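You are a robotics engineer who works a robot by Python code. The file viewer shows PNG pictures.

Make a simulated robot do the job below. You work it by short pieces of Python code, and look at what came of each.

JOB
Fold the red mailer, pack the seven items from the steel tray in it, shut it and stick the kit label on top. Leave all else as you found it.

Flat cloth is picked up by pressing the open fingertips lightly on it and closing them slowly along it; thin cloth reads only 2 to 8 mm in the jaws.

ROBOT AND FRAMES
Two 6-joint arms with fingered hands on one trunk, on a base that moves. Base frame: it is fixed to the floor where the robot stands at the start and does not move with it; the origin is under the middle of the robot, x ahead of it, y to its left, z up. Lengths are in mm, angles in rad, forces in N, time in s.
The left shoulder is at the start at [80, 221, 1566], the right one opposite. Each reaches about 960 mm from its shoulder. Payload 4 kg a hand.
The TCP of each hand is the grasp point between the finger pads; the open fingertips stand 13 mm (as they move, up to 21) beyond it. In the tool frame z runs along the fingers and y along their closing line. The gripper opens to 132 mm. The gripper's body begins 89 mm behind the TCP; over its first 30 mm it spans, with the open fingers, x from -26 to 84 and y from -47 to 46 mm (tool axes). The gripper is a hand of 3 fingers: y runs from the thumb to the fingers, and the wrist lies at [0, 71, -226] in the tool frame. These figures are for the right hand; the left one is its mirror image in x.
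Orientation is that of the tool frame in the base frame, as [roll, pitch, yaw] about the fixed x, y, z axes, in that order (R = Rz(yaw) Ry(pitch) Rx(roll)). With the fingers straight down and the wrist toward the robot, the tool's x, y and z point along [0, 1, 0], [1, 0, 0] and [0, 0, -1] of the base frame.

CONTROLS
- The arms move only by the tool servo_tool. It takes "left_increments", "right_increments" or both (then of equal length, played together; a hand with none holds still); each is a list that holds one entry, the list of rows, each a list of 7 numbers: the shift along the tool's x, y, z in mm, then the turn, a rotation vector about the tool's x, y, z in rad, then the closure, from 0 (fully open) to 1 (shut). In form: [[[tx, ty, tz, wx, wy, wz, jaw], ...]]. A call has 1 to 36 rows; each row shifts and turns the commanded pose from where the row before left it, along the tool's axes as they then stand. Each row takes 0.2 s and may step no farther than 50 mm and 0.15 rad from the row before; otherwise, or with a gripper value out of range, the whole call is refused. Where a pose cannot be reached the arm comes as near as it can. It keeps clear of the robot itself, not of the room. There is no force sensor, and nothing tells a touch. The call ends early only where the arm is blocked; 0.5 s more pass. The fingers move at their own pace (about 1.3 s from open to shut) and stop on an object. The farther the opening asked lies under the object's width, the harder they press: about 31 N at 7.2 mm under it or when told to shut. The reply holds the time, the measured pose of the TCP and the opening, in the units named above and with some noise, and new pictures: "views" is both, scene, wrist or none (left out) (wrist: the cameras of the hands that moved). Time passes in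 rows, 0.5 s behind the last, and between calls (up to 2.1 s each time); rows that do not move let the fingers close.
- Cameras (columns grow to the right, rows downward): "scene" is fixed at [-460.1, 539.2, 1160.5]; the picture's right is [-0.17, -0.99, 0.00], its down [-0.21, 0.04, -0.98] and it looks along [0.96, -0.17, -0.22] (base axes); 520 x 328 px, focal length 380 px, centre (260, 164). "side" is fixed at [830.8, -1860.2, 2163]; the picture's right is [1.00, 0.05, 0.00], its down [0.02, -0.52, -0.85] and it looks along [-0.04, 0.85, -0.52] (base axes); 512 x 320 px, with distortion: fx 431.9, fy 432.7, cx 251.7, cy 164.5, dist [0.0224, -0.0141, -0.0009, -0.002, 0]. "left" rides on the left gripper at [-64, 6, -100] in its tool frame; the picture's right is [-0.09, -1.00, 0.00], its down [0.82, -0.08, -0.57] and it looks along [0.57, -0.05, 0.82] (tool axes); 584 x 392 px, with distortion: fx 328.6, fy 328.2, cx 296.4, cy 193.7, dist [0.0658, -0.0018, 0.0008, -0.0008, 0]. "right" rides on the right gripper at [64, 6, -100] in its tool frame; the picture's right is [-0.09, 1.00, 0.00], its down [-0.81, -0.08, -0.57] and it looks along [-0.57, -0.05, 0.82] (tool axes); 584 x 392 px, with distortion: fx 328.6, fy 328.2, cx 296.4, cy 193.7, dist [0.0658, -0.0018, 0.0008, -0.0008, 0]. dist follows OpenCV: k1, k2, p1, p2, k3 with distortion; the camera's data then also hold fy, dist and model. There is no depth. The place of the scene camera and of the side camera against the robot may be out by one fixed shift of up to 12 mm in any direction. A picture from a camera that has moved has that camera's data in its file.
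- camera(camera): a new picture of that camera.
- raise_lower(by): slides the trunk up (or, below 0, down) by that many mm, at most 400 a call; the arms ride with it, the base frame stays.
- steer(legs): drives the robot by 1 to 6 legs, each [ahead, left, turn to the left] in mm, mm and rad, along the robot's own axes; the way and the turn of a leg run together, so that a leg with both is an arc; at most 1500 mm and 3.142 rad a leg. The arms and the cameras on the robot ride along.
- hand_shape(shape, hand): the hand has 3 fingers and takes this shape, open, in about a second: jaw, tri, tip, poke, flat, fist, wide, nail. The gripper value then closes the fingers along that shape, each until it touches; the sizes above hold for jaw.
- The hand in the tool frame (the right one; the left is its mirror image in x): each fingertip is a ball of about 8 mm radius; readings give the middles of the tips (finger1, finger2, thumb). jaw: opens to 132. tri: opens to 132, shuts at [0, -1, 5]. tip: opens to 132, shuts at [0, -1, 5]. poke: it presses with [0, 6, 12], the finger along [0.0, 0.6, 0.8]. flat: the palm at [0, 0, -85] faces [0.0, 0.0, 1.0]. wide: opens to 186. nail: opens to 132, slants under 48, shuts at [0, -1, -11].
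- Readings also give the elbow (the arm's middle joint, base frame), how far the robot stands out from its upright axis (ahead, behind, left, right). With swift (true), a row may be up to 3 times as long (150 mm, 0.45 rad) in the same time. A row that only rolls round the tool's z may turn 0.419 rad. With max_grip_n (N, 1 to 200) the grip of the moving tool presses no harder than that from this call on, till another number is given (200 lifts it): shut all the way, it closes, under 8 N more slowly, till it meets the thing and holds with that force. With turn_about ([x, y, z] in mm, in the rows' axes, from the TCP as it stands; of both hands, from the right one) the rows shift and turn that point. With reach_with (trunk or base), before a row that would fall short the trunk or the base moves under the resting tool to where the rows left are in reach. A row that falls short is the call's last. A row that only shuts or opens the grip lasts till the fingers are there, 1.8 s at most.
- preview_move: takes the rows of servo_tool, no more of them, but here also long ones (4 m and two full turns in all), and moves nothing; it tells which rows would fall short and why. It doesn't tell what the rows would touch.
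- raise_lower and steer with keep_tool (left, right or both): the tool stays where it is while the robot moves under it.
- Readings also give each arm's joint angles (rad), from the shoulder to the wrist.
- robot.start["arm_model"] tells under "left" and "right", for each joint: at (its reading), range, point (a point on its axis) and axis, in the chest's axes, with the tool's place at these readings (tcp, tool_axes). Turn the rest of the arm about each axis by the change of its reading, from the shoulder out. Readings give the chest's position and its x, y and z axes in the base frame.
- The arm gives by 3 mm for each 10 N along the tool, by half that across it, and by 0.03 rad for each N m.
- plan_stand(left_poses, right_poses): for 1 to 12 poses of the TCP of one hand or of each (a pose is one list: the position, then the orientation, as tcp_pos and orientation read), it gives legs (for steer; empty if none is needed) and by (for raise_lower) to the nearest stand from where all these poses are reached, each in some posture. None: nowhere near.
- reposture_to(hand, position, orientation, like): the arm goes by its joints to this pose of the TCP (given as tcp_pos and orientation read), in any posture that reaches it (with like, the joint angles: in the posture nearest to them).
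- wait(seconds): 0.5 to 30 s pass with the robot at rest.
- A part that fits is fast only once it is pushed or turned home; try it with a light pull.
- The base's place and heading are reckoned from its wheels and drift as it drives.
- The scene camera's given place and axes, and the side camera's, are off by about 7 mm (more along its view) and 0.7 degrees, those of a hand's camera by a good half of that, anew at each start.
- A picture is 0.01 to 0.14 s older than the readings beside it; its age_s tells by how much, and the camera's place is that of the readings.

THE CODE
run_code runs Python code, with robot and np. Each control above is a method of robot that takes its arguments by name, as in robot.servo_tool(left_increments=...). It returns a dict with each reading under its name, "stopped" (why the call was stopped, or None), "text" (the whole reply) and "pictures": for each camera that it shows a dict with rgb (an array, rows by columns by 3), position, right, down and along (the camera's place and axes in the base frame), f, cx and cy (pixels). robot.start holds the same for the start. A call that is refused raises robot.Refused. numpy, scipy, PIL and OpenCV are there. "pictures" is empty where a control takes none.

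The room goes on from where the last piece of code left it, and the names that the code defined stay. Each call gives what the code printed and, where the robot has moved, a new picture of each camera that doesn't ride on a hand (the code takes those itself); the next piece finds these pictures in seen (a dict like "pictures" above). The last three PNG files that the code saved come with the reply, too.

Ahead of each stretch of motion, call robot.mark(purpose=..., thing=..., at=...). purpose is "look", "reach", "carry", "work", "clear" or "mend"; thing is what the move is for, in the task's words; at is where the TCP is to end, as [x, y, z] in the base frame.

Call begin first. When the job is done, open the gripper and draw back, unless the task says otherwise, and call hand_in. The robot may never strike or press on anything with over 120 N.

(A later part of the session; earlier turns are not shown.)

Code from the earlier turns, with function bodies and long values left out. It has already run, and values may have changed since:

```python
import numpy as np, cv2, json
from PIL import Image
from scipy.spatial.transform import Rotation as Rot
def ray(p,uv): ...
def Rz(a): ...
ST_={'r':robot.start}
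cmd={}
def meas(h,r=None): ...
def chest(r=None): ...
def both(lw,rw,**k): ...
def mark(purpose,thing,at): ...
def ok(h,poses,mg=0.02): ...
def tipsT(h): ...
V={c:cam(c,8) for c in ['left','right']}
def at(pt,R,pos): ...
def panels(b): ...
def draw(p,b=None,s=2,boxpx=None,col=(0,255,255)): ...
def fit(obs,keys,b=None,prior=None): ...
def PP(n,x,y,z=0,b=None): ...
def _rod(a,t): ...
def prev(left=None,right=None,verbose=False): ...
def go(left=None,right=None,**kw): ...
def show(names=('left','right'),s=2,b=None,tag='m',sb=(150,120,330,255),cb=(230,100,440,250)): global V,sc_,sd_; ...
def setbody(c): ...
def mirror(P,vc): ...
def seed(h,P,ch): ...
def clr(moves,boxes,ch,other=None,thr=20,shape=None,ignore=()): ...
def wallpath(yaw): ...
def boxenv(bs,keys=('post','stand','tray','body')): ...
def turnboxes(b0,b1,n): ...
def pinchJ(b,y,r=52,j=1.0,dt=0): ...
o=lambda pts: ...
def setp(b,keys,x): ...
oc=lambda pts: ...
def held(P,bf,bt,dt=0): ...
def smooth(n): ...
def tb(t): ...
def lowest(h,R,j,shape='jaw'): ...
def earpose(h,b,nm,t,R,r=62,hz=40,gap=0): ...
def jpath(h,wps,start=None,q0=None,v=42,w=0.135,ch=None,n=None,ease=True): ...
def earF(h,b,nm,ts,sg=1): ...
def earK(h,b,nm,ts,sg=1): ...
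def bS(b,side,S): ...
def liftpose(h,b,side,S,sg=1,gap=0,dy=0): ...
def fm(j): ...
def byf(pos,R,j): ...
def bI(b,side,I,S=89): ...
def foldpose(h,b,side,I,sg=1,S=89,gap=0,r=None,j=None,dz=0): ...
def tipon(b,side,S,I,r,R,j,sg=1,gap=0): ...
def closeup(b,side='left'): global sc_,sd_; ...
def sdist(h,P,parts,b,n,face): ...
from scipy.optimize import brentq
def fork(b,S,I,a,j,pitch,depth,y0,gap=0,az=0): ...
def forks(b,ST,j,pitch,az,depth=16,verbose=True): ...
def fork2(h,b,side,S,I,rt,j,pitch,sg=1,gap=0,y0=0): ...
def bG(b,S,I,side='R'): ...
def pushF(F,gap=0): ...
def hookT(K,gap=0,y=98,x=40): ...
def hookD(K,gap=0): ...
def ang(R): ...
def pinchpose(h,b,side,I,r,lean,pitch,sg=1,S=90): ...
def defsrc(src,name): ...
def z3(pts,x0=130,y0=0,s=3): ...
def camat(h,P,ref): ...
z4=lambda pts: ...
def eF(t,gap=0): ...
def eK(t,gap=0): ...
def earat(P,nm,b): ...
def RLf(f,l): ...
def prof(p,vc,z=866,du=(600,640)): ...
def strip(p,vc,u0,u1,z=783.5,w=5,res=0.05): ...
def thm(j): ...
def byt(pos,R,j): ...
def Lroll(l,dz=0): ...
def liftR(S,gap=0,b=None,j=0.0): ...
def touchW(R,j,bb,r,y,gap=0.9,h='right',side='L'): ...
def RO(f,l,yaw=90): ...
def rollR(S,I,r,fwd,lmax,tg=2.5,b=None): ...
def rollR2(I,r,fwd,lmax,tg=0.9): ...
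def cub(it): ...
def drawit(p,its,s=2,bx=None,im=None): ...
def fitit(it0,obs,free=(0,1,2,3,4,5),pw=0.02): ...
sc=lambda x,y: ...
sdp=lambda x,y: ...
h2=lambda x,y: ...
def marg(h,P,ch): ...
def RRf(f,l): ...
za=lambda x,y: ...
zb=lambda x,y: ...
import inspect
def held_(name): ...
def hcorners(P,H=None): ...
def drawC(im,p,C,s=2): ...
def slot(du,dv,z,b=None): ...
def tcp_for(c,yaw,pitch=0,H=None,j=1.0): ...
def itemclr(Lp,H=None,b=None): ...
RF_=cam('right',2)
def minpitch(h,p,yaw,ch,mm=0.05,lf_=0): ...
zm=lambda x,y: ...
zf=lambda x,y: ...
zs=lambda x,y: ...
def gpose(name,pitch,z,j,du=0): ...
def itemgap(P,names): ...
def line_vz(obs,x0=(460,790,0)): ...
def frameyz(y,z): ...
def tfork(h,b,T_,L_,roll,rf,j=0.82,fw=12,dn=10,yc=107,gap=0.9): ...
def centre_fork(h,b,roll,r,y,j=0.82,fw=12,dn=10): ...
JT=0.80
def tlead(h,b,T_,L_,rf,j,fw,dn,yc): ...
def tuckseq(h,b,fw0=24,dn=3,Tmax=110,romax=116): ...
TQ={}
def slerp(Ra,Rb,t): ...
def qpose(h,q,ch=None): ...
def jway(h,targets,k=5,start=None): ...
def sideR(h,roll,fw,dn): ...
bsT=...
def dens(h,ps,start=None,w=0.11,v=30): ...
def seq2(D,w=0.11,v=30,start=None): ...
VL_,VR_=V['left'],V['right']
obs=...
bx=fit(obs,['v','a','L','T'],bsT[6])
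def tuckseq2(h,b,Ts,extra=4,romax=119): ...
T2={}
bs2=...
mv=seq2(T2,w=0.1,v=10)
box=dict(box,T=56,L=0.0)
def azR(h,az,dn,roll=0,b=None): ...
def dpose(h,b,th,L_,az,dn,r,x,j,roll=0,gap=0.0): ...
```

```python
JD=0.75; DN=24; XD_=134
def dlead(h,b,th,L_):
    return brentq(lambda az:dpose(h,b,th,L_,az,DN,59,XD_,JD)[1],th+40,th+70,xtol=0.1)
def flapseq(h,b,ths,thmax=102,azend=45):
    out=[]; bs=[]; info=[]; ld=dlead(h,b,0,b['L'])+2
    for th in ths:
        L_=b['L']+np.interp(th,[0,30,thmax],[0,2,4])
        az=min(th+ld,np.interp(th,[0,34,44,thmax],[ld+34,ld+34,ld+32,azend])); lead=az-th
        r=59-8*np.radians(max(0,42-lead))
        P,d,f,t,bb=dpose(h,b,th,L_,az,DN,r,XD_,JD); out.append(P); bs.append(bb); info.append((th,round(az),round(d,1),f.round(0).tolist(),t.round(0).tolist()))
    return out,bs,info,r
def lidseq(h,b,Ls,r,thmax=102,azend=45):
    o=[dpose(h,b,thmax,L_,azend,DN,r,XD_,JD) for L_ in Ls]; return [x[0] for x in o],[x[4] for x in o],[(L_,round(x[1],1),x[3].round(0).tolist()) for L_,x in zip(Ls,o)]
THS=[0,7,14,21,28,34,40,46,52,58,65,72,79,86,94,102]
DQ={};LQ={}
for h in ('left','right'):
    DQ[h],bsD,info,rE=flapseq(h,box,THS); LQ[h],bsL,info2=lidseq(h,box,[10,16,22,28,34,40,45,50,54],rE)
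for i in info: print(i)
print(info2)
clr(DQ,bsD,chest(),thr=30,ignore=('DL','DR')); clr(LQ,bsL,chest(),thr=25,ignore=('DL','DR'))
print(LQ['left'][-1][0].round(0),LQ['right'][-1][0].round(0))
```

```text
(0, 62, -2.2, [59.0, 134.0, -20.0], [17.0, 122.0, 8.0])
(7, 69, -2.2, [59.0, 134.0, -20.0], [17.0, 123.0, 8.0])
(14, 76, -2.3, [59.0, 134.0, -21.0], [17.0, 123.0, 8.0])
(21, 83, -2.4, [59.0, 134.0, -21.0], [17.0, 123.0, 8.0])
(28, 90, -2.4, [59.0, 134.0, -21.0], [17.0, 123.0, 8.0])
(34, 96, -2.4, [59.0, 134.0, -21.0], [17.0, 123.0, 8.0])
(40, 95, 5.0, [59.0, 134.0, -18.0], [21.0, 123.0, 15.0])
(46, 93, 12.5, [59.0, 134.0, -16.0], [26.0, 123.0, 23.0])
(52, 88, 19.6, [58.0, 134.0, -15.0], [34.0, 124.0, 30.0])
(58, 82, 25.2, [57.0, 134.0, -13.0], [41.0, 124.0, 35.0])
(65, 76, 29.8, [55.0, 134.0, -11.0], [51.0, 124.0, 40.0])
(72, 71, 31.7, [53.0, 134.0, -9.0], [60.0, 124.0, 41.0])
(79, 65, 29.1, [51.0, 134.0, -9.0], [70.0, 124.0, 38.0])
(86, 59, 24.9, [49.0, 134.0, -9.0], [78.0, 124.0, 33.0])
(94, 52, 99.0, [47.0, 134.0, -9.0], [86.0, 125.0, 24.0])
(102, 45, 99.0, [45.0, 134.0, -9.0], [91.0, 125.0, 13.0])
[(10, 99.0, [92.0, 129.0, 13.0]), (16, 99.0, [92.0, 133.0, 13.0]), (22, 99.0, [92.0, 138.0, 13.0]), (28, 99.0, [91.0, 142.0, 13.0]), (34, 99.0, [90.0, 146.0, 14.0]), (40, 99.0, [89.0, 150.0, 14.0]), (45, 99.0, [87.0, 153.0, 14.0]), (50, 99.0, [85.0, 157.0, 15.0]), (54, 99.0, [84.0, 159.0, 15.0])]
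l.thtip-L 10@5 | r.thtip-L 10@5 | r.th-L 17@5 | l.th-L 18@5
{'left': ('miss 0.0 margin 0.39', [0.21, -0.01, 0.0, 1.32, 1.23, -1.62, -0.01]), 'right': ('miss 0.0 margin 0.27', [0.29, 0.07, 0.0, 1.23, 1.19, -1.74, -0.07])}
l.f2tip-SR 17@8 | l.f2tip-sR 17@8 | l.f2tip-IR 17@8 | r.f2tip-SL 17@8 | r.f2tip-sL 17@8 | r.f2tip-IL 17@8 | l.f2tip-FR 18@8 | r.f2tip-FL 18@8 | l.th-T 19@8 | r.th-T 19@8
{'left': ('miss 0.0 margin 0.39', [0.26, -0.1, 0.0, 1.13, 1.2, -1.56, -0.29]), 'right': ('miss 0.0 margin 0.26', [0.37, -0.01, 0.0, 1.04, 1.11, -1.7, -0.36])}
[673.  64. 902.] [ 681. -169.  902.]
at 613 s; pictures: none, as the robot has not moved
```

```python
clr(DQ,bsD,chest(),thr=12); clr(LQ,bsL,chest(),thr=14)
def dcentre(h,b,az,r,x=122,dn=DN):
    n='DR' if h=='left' else 'DL'; sg=1 if h=='left' else -1; R=azR(h,az,dn,0,b)
    return [at(np.array([0,0,4.5]),R,PP(n,r,-sg*x,1.0,dict(b,DL=0,DR=0))),R,JD]
W={}
for h,sg in (('left',1),('right',-1)):
    p,R,j=cmd[h]; Hh=dcentre(h,box,44,108); ev=Rz(box['a']+180)@np.array([0,sg,0.]); eu=Rz(box['a']+180)@np.array([1.,0,0])
    W[h]=[[p+ev*18+[0,0,14]-eu*4,R,JT],[p+ev*48+[0,0,20]-eu*6,slerp(R,Hh[1],0.08),JT],[Hh[0]-eu*38+[0,0,22]-ev*8,slerp(R,Hh[1],0.6),JD],Hh]
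    print(h,[w_[0].round(0) for w_ in W[h]])
mv=both(W['left'],W['right'],v=35)
bb=[dict(box,T=t,L=2) for t in (108,100,90,75,60,56)]
print(len(mv['left']),prev(**mv),[ok(h,mv[h]) for h in mv]); clr(mv,[box],chest(),thr=20,ignore=('T',))
for h in mv: print([round(min(sdist(h,P,('thtip','th'),dict(box,T=100,L=3),'T',1),99)) for P in mv[h][:8]])
clr({h:mv[h][6:] for h in mv},[box],chest(),thr=20)
```

```text
r.thtip-DL -2@1 | l.thtip-DR -1@5 | l.f1tip-DR 1@14 | l.f2tip-DR 1@10 | r.f1tip-DL 1@14 | r.f2tip-DL 1@10 | l.f2-DR 2@3 | r.f2-DL 2@3 | l.f1-DR 5@0 | r.f1-DL 5@0 | l.thtip-L 10@5 | r.thtip-L 10@5
{'left': ('miss 0.0 margin 0.39', [0.21, -0.01, 0.0, 1.32, 1.23, -1.62, -0.01]), 'right': ('miss 0.0 margin 0.27', [0.29, 0.07, 0.0, 1.23, 1.19, -1.74, -0.07])}
l.f1tip-DR 1@0 | r.f1tip-DL 1@0 | l.f2tip-DR 9@0 | r.f2tip-DL 10@0 | l.thtip-DR 13@6 | r.thtip-DL 13@6
{'left': ('miss 0.0 margin 0.39', [0.26, -0.1, 0.0, 1.13, 1.2, -1.56, -0.29]), 'right': ('miss 0.0 margin 0.26', [0.37, -0.01, 0.0, 1.04, 1.11, -1.7, -0.36])}
left [array([ 790.,   80., 1032.]), array([ 787.,  110., 1038.]), array([ 789.,  182., 1011.]), array([827., 192., 989.])]
right [array([ 800., -176., 1032.]), array([ 799., -206., 1038.]), array([ 806., -279., 1011.]), array([ 845., -286.,  989.])]
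19 True [True, True]
l.thtip-DR 17@18 | r.thtip-DL 17@18 | r.th-DL 19@0
{'left': ('miss 0.0 margin 0.21', [0.44, 0.34, 0.0, 0.86, 1.12, -1.79, -0.2]), 'right': ('miss 0.0 margin 0.18', [0.47, 0.53, 0.0, 0.55, 1.05, -1.81, -0.35])}
[18, 99, 99, 99, 99, 99, 99, 99]
[18, 99, 99, 99, 99, 99, 99, 99]
l.thtip-DR 17@12 | r.thtip-DL 17@12
{'left': ('miss 0.0 margin 0.21', [0.44, 0.34, 0.0, 0.86, 1.12, -1.79, -0.2]), 'right': ('miss 0.0 margin 0.18', [0.47, 0.53, 0.0, 0.55, 1.05, -1.81, -0.35])}
at 613 s; pictures: scene, side
```

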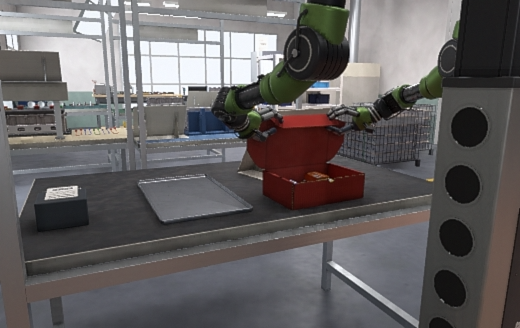

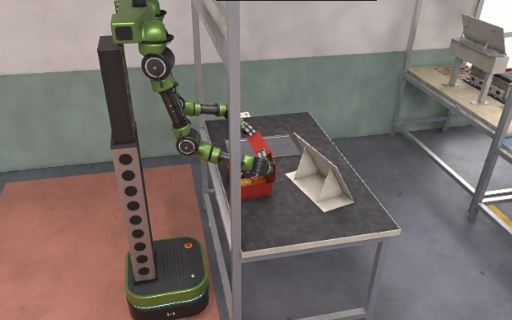

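```python
mark('reach','dust flaps of the mailer',DQ['left'][0][0])
go(**mv); show(sb=(190,100,330,215),cb=(220,70,400,215))
```

```text
{"left joints allow a turn about the tool's z of": [2.793, -2.967], "right joints allow a turn about the tool's z of": [1.047, -2.967]}
left [827.6 193.2 988.8] err [0.5 1.5 0.1] rot [0.1 0.  0. ] gap 31.3 q [ 0.45  0.33  0.    0.88  1.12 -1.81 -0.2 ]
right [ 843.5 -286.   991. ] err [-1.1 -0.1  2.3] rot [-0.3 -0.1  0.2] gap 31.2 q [ 0.47  0.48  0.    0.65  1.06 -1.84 -0.31]
t 618.0 chest [ 233.8  -40.4 1578.7] stopped None
at 618 s; pictures: scene, side, m1.png, m2.png
```

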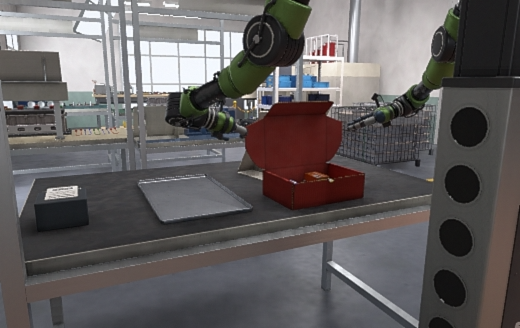

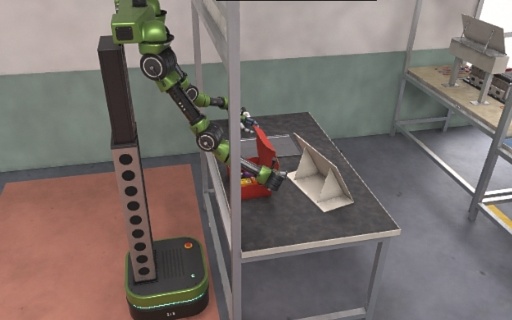

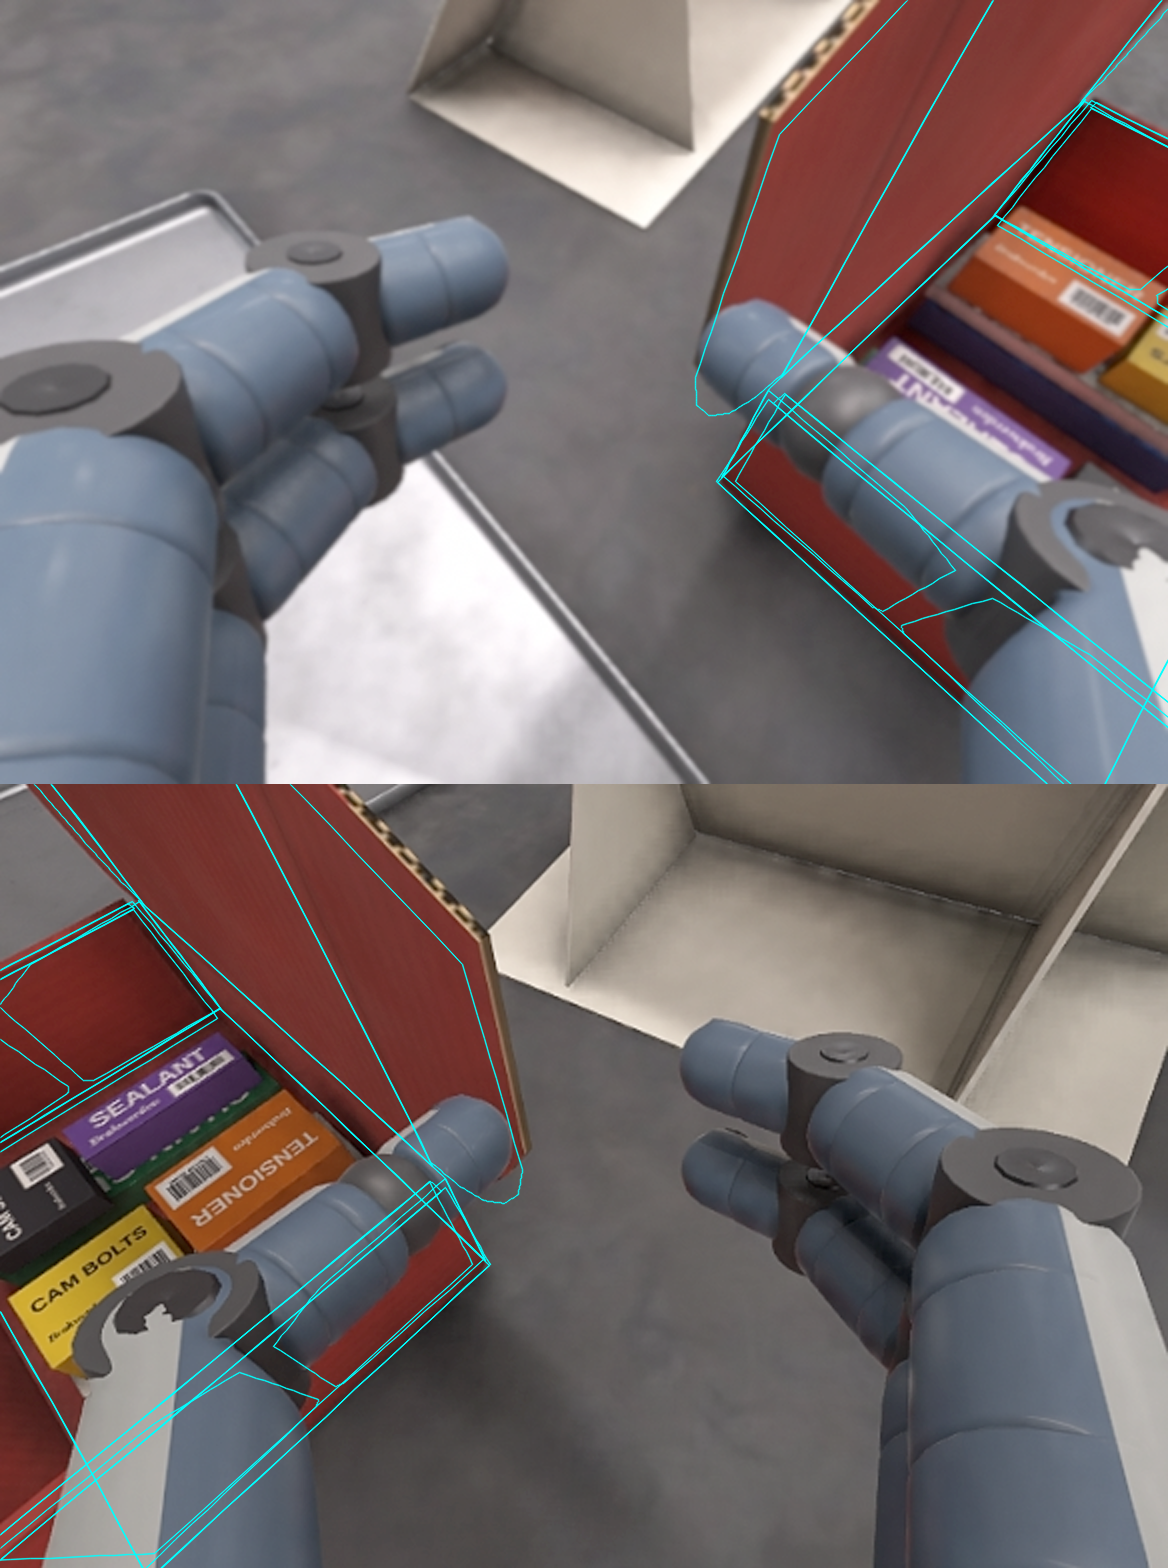

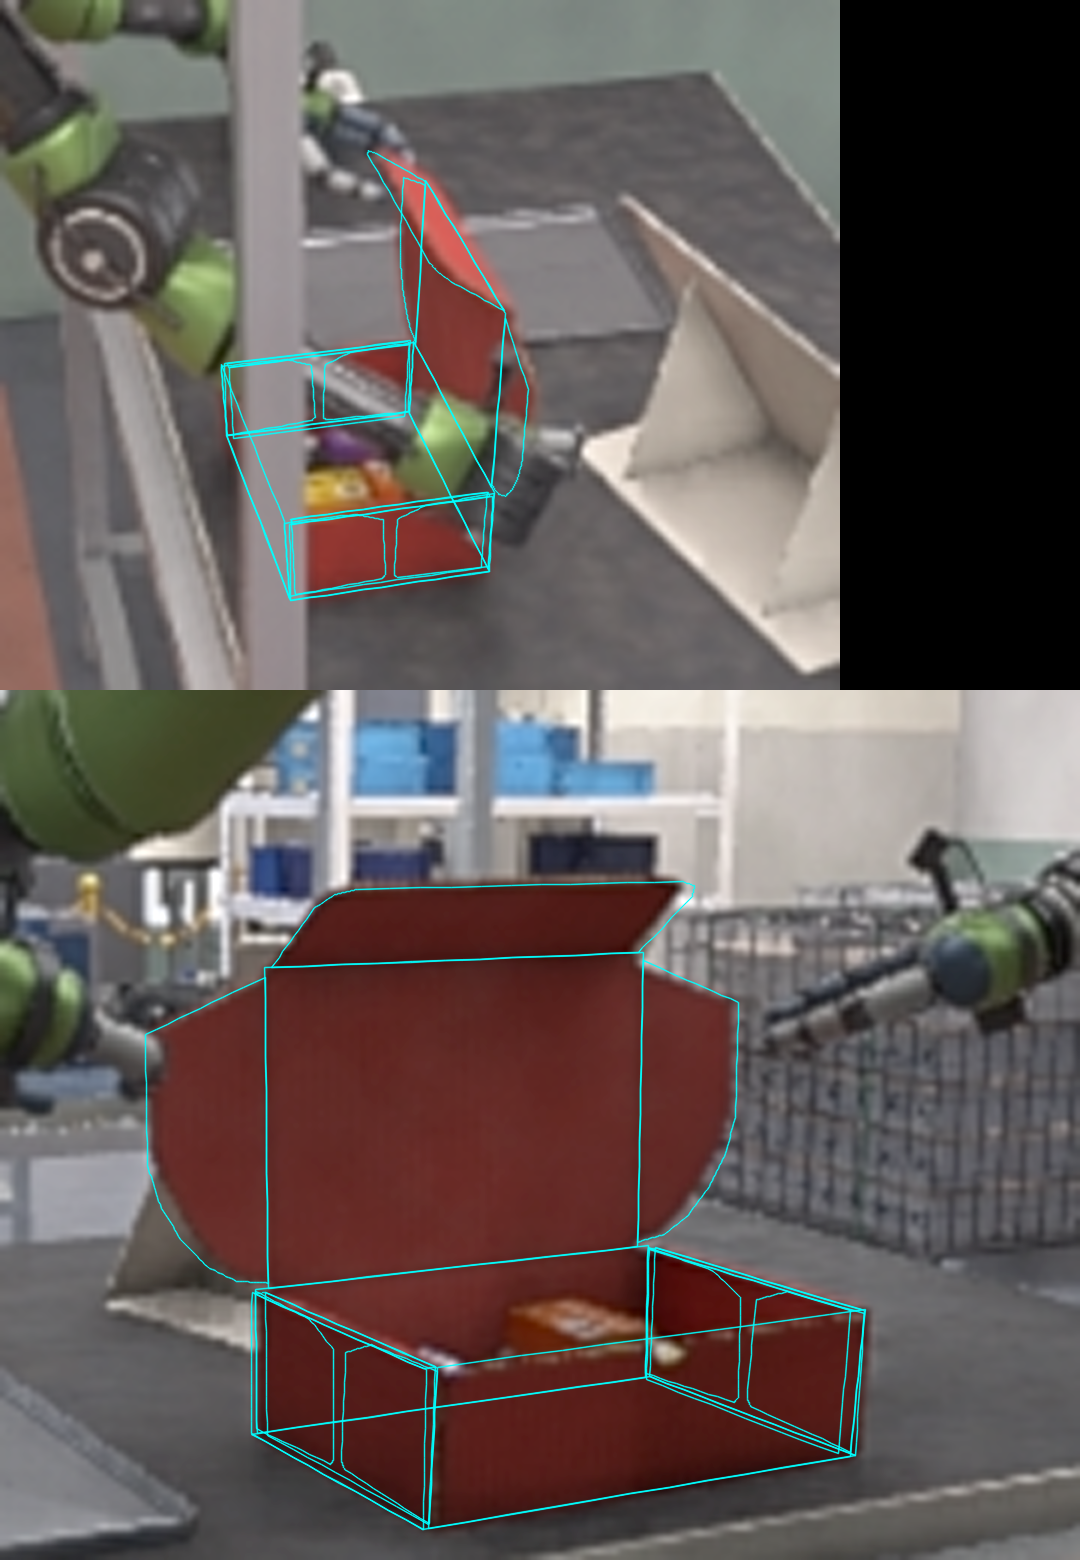

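```python
VL_,VR_=V['left'],V['right']
obs=[(VL_,2,'DR',[(73,-146,0)],[(763,114)]),(VL_,2,'DR',[(0,-174,0),(73,-146,0)],[(860,8),(790,85)]),(VL_,2,'DR',[(73,-80,0),(73,-146,0)],[(735,215),(715,300)]),(VL_,2,'L',[(0,128,1.5),(170,128,1.5)],[(945,50),(850,230)]),
(VL_,2,'L',[(0,-128,1.5)],[(1085,100)]),
(VR_,2,'DL',[(73,146,0)],[(487,150)]),(VR_,2,'DL',[(0,174,0),(73,146,0)],[(355,12),(460,125)]),(VR_,2,'DL',[(73,80,0),(73,146,0)],[(505,250),(521,330)]),(VR_,2,'L',[(0,-128,1.5),(170,-128,1.5)],[(275,30),(370,230)]),(VR_,2,'L',[(0,128,1.5)],[(137,118)])]
bD=fit(obs,['u','v','a','L'],dict(box,T=54))
def onpanel(p,px,n,b):
    M_=panels(b)[n][0]; d=ray(p,px); t=((M_[:3,3]-p['position'])@M_[:3,2])/(d@M_[:3,2]); return ((p['position']+d*t-M_[:3,3])@M_[:3,:3])[:2].round(0)
print([onpanel(RF_,np.array(x)/4-.5+[330,0],'DL',bD).tolist() for x in [(272,118),(235,143),(200,182),(165,237),(135,310),(112,410),(98,515)]])
Image.fromarray(np.vstack([draw(VL_,bD),draw(VR_,bD)])).save('a1.png')
```

```text
{'u': 741.2, 'v': -50.9, 'a': -177.5, 'L': -1.9} rms px 1.74
[[4.0, -2.0], [14.0, 0.0], [25.0, 6.0], [37.0, 16.0], [50.0, 31.0], [64.0, 53.0], [75.0, 77.0]]
at 618 s; pictures: a1.png
```

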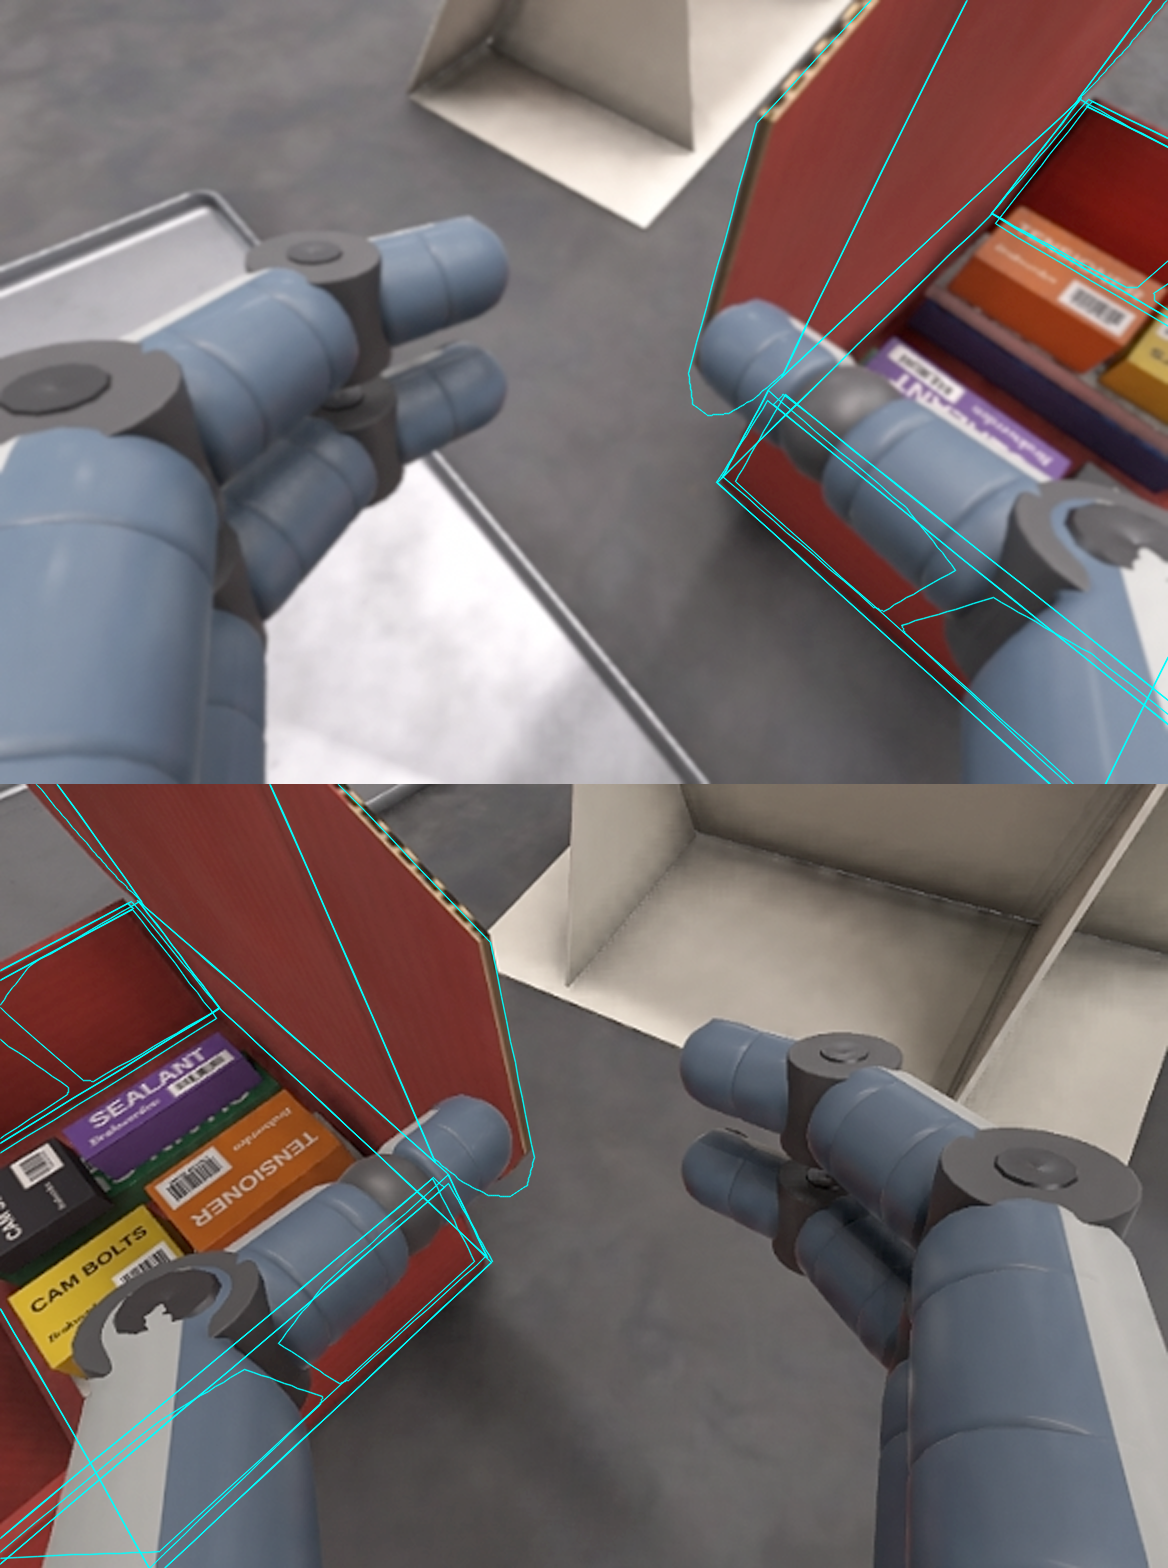

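```python
box=bD
src=inspect.getsource(panels).replace("[[0,3],[20,6],[38,16],[54,33],[66,53],[73,75],[73,146],[0,174]]","[[0,3],[24,7],[37,17],[50,33],[63,54],[73,78],[73,146],[0,174]]"); defsrc(src,'panels')
for h in ('left','right'):
    DQ[h],bsD,info,rE=flapseq(h,box,THS)
I0={h:[dcentre(h,box,44,80),dcentre(h,box,47,50)] for h in DQ}
for h in I0:
    n='DR' if h=='left' else 'DL'
    print([(round(sdist(h,P,('f1tip','f2tip','f1','f2'),box,n,-1),1),round(sdist(h,P,('thtip','th'),box,n,1),1)) for P in I0[h]+DQ[h][:1]])
    I0[h]=[[P[0]+Rz(box['a']+180)@[d,0,0],P[1],P[2]] for P,d in zip(I0[h],(0,2.5))]
mv=seq2({h:I0[h]+DQ[h][:8] for h in DQ},w=0.1,v=14)
print(len(mv['left']),prev(**mv),[ok(h,mv[h]) for h in mv])
mark('work','dust flaps of the mailer (fold them in)',DQ['left'][-1][0])
go(**mv); show(b=bsD[7],sb=(190,100,330,215),cb=(220,70,400,215))
```

```text
[(99.0, 9.5), (4.4, 8.6), (0.0, -2.2)]
[(99.0, 9.5), (4.4, 8.6), (0.0, -2.2)]
21 True [True, True]
{"left joints allow a turn about the tool's z of": [4.887, -0.873], "right joints allow a turn about the tool's z of": [1.047, -4.712]}
left [795.5 109.8 990.5] err [ 2.1  3.2 -0.3] rot [-0.2 -0.   0.2] gap 30.9 q [-0.08 -0.23  0.    1.55  1.38 -0.55  0.31]
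right [ 808.3 -202.6  990.7] err [ 1.3  0.6 -0.1] rot [-0.2 -0.1  0. ] gap 32.3 q [ 0.05 -0.19  0.    1.52  1.36 -0.75  0.26]
t 622.8 chest [ 231.5  -39.4 1579.5] stopped None
at 623 s; pictures: scene, side, m1.png, m2.png
```

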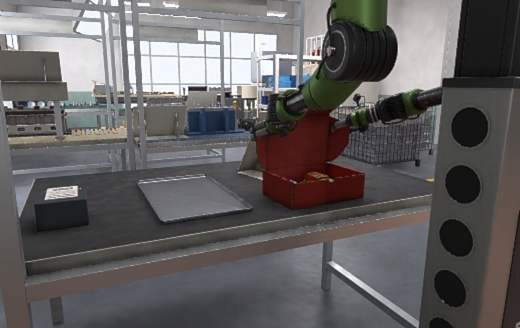

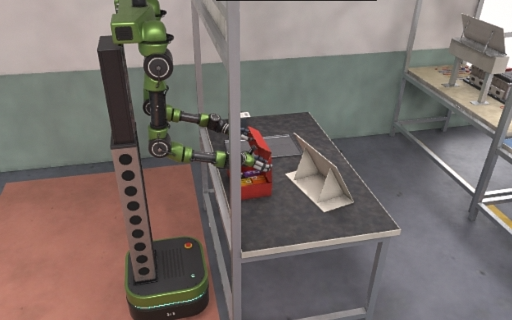

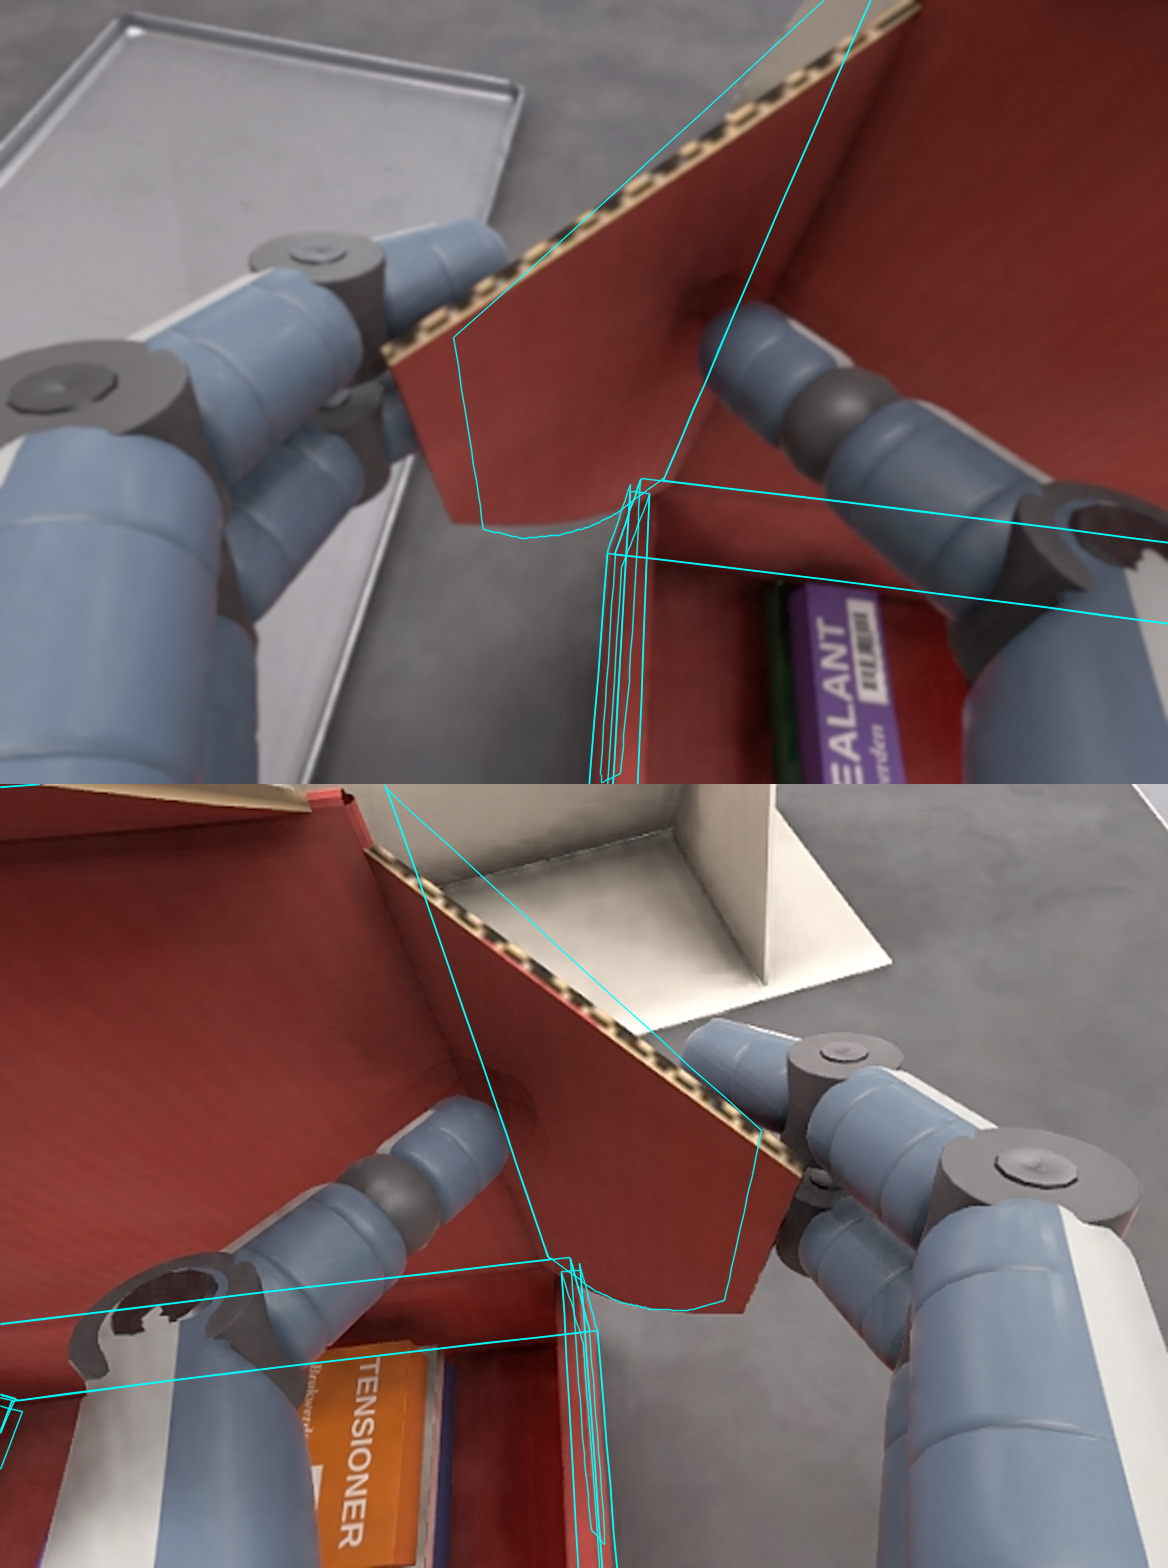

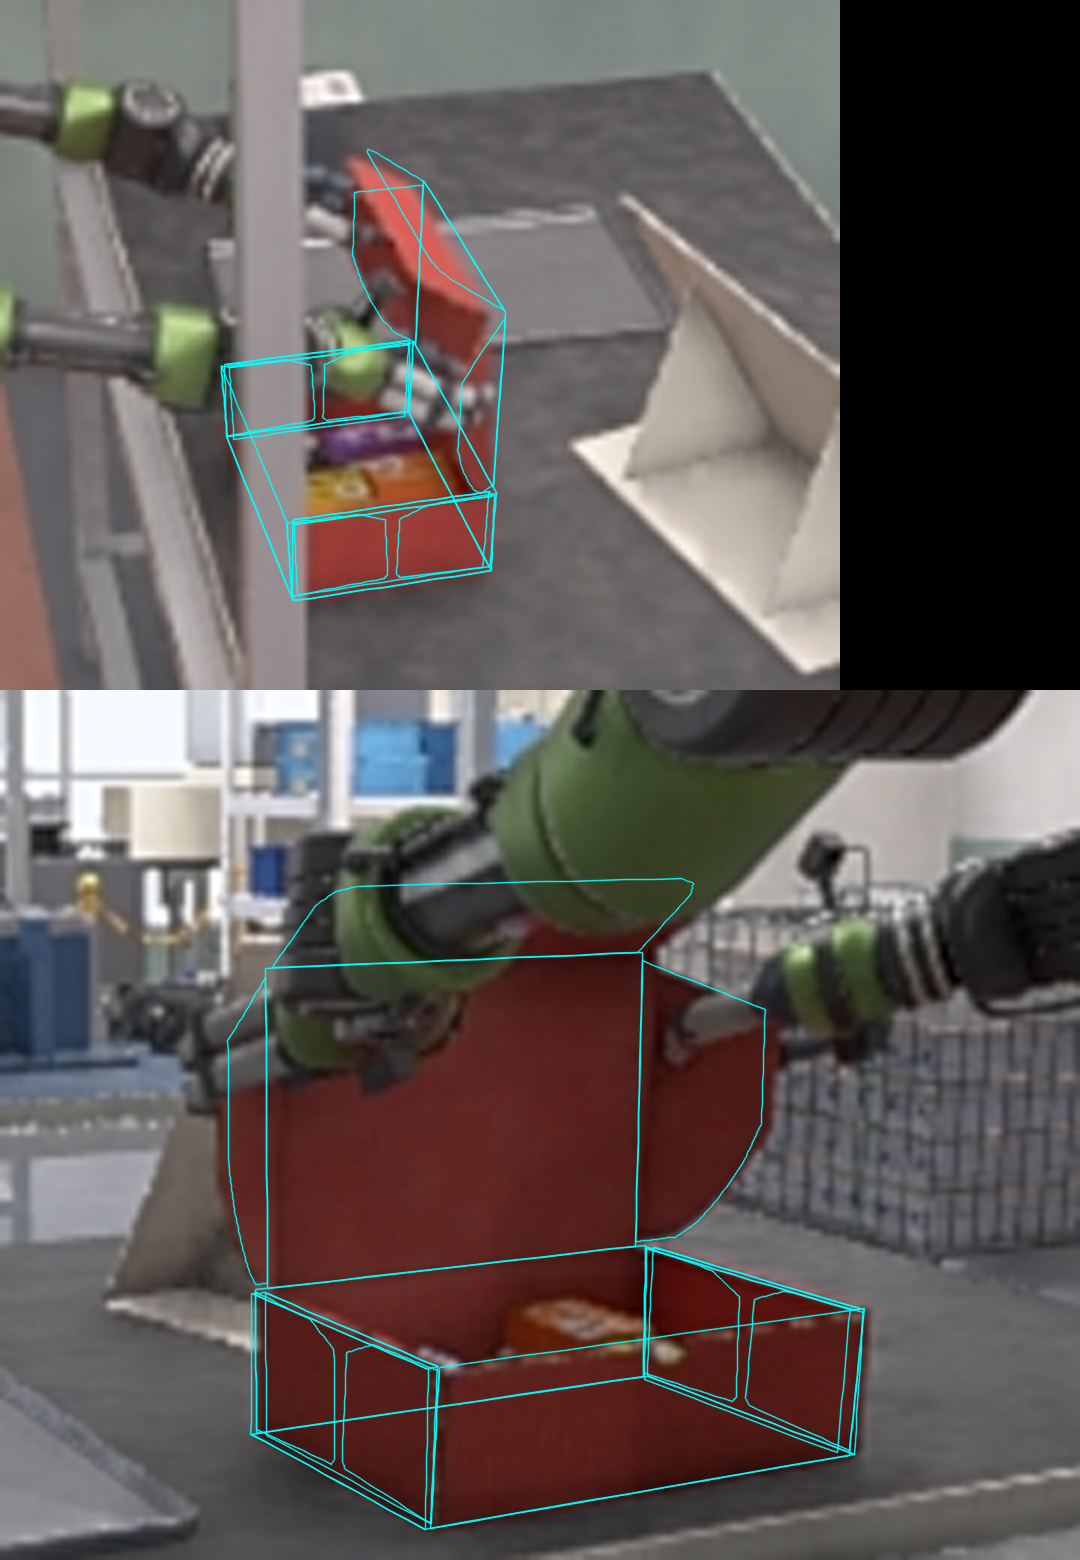

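```python
VL_,VR_=V['left'],V['right']
obs=[(VL_,2,'DR',[(73,-146,0)],[(388,355)]),(VL_,2,'DR',[(0,-174,0),(73,-146,0)],[(905,12),(640,187)]),(VL_,2,'DR',[(73,-80,0),(73,-146,0)],[(453,520)]),(VL_,2,'L',[(0,128,1.5),(170,128,1.5)],[(900,50),(790,275)]),(VL_,2,'L',[(0,128,1.5)],[(665,485)]),
(VR_,2,'DL',[(73,146,0)],[(803,388)]),(VR_,2,'DL',[(0,174,0),(73,146,0)],[(380,73),(600,233)]),(VR_,2,'DL',[(73,80,0),(73,146,0)],[(744,527)]),(VR_,2,'L',[(0,-128,1.5),(170,-128,1.5)],[(385,120),(455,280)]),(VR_,2,'L',[(0,-128,1.5)],[(550,478)])]
bx=fit(obs,['u','v','L','DL','DR'],bsD[7])
def digits(bx):
    for h,n,sg in (('left','DR',1),('right','DL',-1)):
        M_=panels(bx)[n][0]; P=[*meas(h),1-ST_['r'][h+'_finger_gap']/132]
        print(h,(((tipsT(h)-M_[:3,3])@M_[:3,:3])*[1,-sg,1]).round(1).tolist(),'finger',round(sdist(h,P,('f1tip','f2tip','f1','f2'),bx,n,-1),1),'thumb',round(sdist(h,P,('thtip','th'),bx,n,1),1))
digits(bx)
print(onpanel(VL_,h2(453,522),'DR',bx),onpanel(VR_,h2(744,528),'DL',bx))
```

```text
{'u': 741.8, 'v': -50.9, 'L': 5.9, 'DL': 38.3, 'DR': 34.3} rms px 2.18
left [[53.9, 136.3, -16.4], [62.0, 114.3, -8.6], [17.4, 125.8, 13.3]] finger -4.9 thumb 3.9
right [[50.9, 136.3, -17.6], [57.6, 115.6, -9.2], [15.1, 125.4, 16.4]] finger -3.4 thumb 6.2
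[ 72. -67.] [73. 68.]
at 623 s; pictures: none, as the robot has not moved
```

```python
def rollplan(h,bx,keys,off=-8.6,ph=None):
    """keys: (theta,L,az,dn); fingertip rolls without slip on the flap's outer face"""
    n='DR' if h=='left' else 'DL'; sg=1 if h=='left' else -1
    tl=[np.array(t) for t in ST_['r'][h+'_fingertips']]; p,R=ph or meas(h); M_=panels(bx)[n][0]
    loc=[(p+R@t-M_[:3,3])@M_[:3,:3] for t in tl[:2]]; k=int(np.argmax([l[2] for l in loc])); c=loc[k].copy(); Rr=M_[:3,:3].T@R
    out=[]; bs=[]; info=[]
    for th,L_,az,dn in keys:
        bb=dict(bx,L=L_,DL=th,DR=th); M_=panels(bb)[n][0]; R=azR(h,az,dn,0,bx); Rn=M_[:3,:3].T@R
        w=Rot.from_matrix(Rn@Rr.T).as_rotvec(); c=c+8*np.cross(w,[0,0,-1.]); c[2]=off; Rr=Rn
        o=c+Rn@(tl[1-k]-tl[k])
        if o[2]>off: k=1-k; c=o; c[2]=off
        p=M_[:3,3]+M_[:3,:3]@c-R@tl[k]; out.append([p,R,cmd[h][2]]); bs.append(bb)
        info.append((th,L_,k,(c*[1,-sg,1]).round(0).tolist(),((c+Rn@(tl[2]-tl[k]))*[1,-sg,1]).round(0).tolist()))
    return out,bs,info
K1=[(42,5.5,89,23),(49,5,84,21),(56,5,79,19),(63,5,73,17),(70,5,67,15),(78,5,61,13),(86,5,55,12),(94,5.5,49,11),(102,6.5,44,10)]
K2=[(102,L_,44,10) for L_ in (12,18,24,30,36,42,47,52,56)]
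R1={}
for h in ('left','right'):
    R1[h],bs1,info=rollplan(h,bx,K1+K2)
    for i in info[::2]+info[-1:]: print(i)
clr(R1,bs1,chest(),thr=22)
```

```text
(42, 5.5, 1, [60.0, 114.0, -9.0], [21.0, 126.0, 22.0])
(56, 5, 1, [57.0, 115.0, -9.0], [35.0, 127.0, 36.0])
(70, 5, 0, [45.0, 138.0, -9.0], [52.0, 128.0, 38.0])
(86, 5, 0, [41.0, 138.0, -9.0], [69.0, 128.0, 30.0])
(102, 6.5, 0, [38.0, 138.0, -9.0], [80.0, 129.0, 13.0])
(102, 18, 0, [38.0, 138.0, -9.0], [81.0, 136.0, 13.0])
(102, 30, 0, [38.0, 138.0, -9.0], [80.0, 144.0, 13.0])
(102, 42, 0, [38.0, 139.0, -9.0], [78.0, 152.0, 14.0])
(102, 52, 0, [38.0, 139.0, -9.0], [75.0, 159.0, 14.0])
(102, 56, 0, [38.0, 139.0, -9.0], [74.0, 161.0, 15.0])
(42, 5.5, 1, [57.0, 116.0, -9.0], [18.0, 126.0, 22.0])
(56, 5, 1, [53.0, 116.0, -9.0], [31.0, 127.0, 36.0])
(70, 5, 0, [43.0, 138.0, -9.0], [50.0, 128.0, 40.0])
(86, 5, 0, [39.0, 138.0, -9.0], [68.0, 128.0, 31.0])
(102, 6.5, 0, [35.0, 138.0, -9.0], [79.0, 129.0, 14.0])
(102, 18, 0, [35.0, 138.0, -9.0], [80.0, 137.0, 14.0])
(102, 30, 0, [35.0, 139.0, -9.0], [80.0, 145.0, 14.0])
(102, 42, 0, [35.0, 139.0, -9.0], [77.0, 154.0, 15.0])
(102, 52, 0, [35.0, 139.0, -9.0], [74.0, 160.0, 15.0])
(102, 56, 0, [35.0, 139.0, -9.0], [73.0, 163.0, 16.0])
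l.f2tip-DR -1@0 | r.f2-DL -1@0 | l.f2-DR 0@0 | r.f2tip-DL 0@0 | l.f1tip-DR 1@8 | r.f1tip-DL 1@7 | l.f1-DR 4@0 | r.f1-DL 4@0 | l.thtip-DR 8@8 | r.thtip-DL 8@12 | r.th-DL 17@11 | l.f2tip-SR 19@17 | l.f2tip-sR 19@17 | l.f2tip-IR 19@17 | l.th-DR 19@11 | r.thtip-L 19@0 | l.f2tip-FR 20@17 | r.th-T 20@17 | r.f2tip-sL 21@17 | r.f2tip-IL 21@17
{'left': ('miss 0.0 margin 0.35', [0.32, 0.03, 0.0, 0.78, 1.33, -1.63, -0.67]), 'right': ('miss 0.0 margin 0.22', [0.42, 0.16, 0.0, 0.61, 1.19, -1.75, -0.74])}
at 623 s; pictures: none, as the robot has not moved
```

```python
OFF={h:(cmd[h][0]-meas(h)[0])*0.7 for h in R1}; print(OFF)
mv=seq2({h:[[P[0]+OFF[h],P[1],P[2]] for P in R1[h][:len(K1)]] for h in R1},w=0.1,v=10); print(len(mv['left']))
go(**mv); show(b=bs1[len(K1)-1],sb=(190,100,330,215),cb=(220,70,400,215))
```

```text
{'left': array([-1.5 , -2.24,  0.2 ]), 'right': array([-0.93, -0.42,  0.06])}
14
{"left joints allow a turn about the tool's z of": [5.411, -2.443], "right joints allow a turn about the tool's z of": [3.142, -2.618]}
left [759.   67.9 990.1] err [-0.2  2.5  2.2] rot [-0.3 -0.1  0.2] gap 33.5 q [ 0.26  0.04  0.    1.1   1.39 -1.65 -0.34]
right [ 772.  -168.8  989.6] err [-0.1 -1.1  1. ] rot [ 0.1 -0.4 -0.2] gap 32.9 q [ 0.33  0.15  0.    0.97  1.32 -1.78 -0.4 ]
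t 626.5 chest [ 231.6  -40.8 1578.2] stopped None
at 626 s; pictures: scene, side, m1.png, m2.png
```

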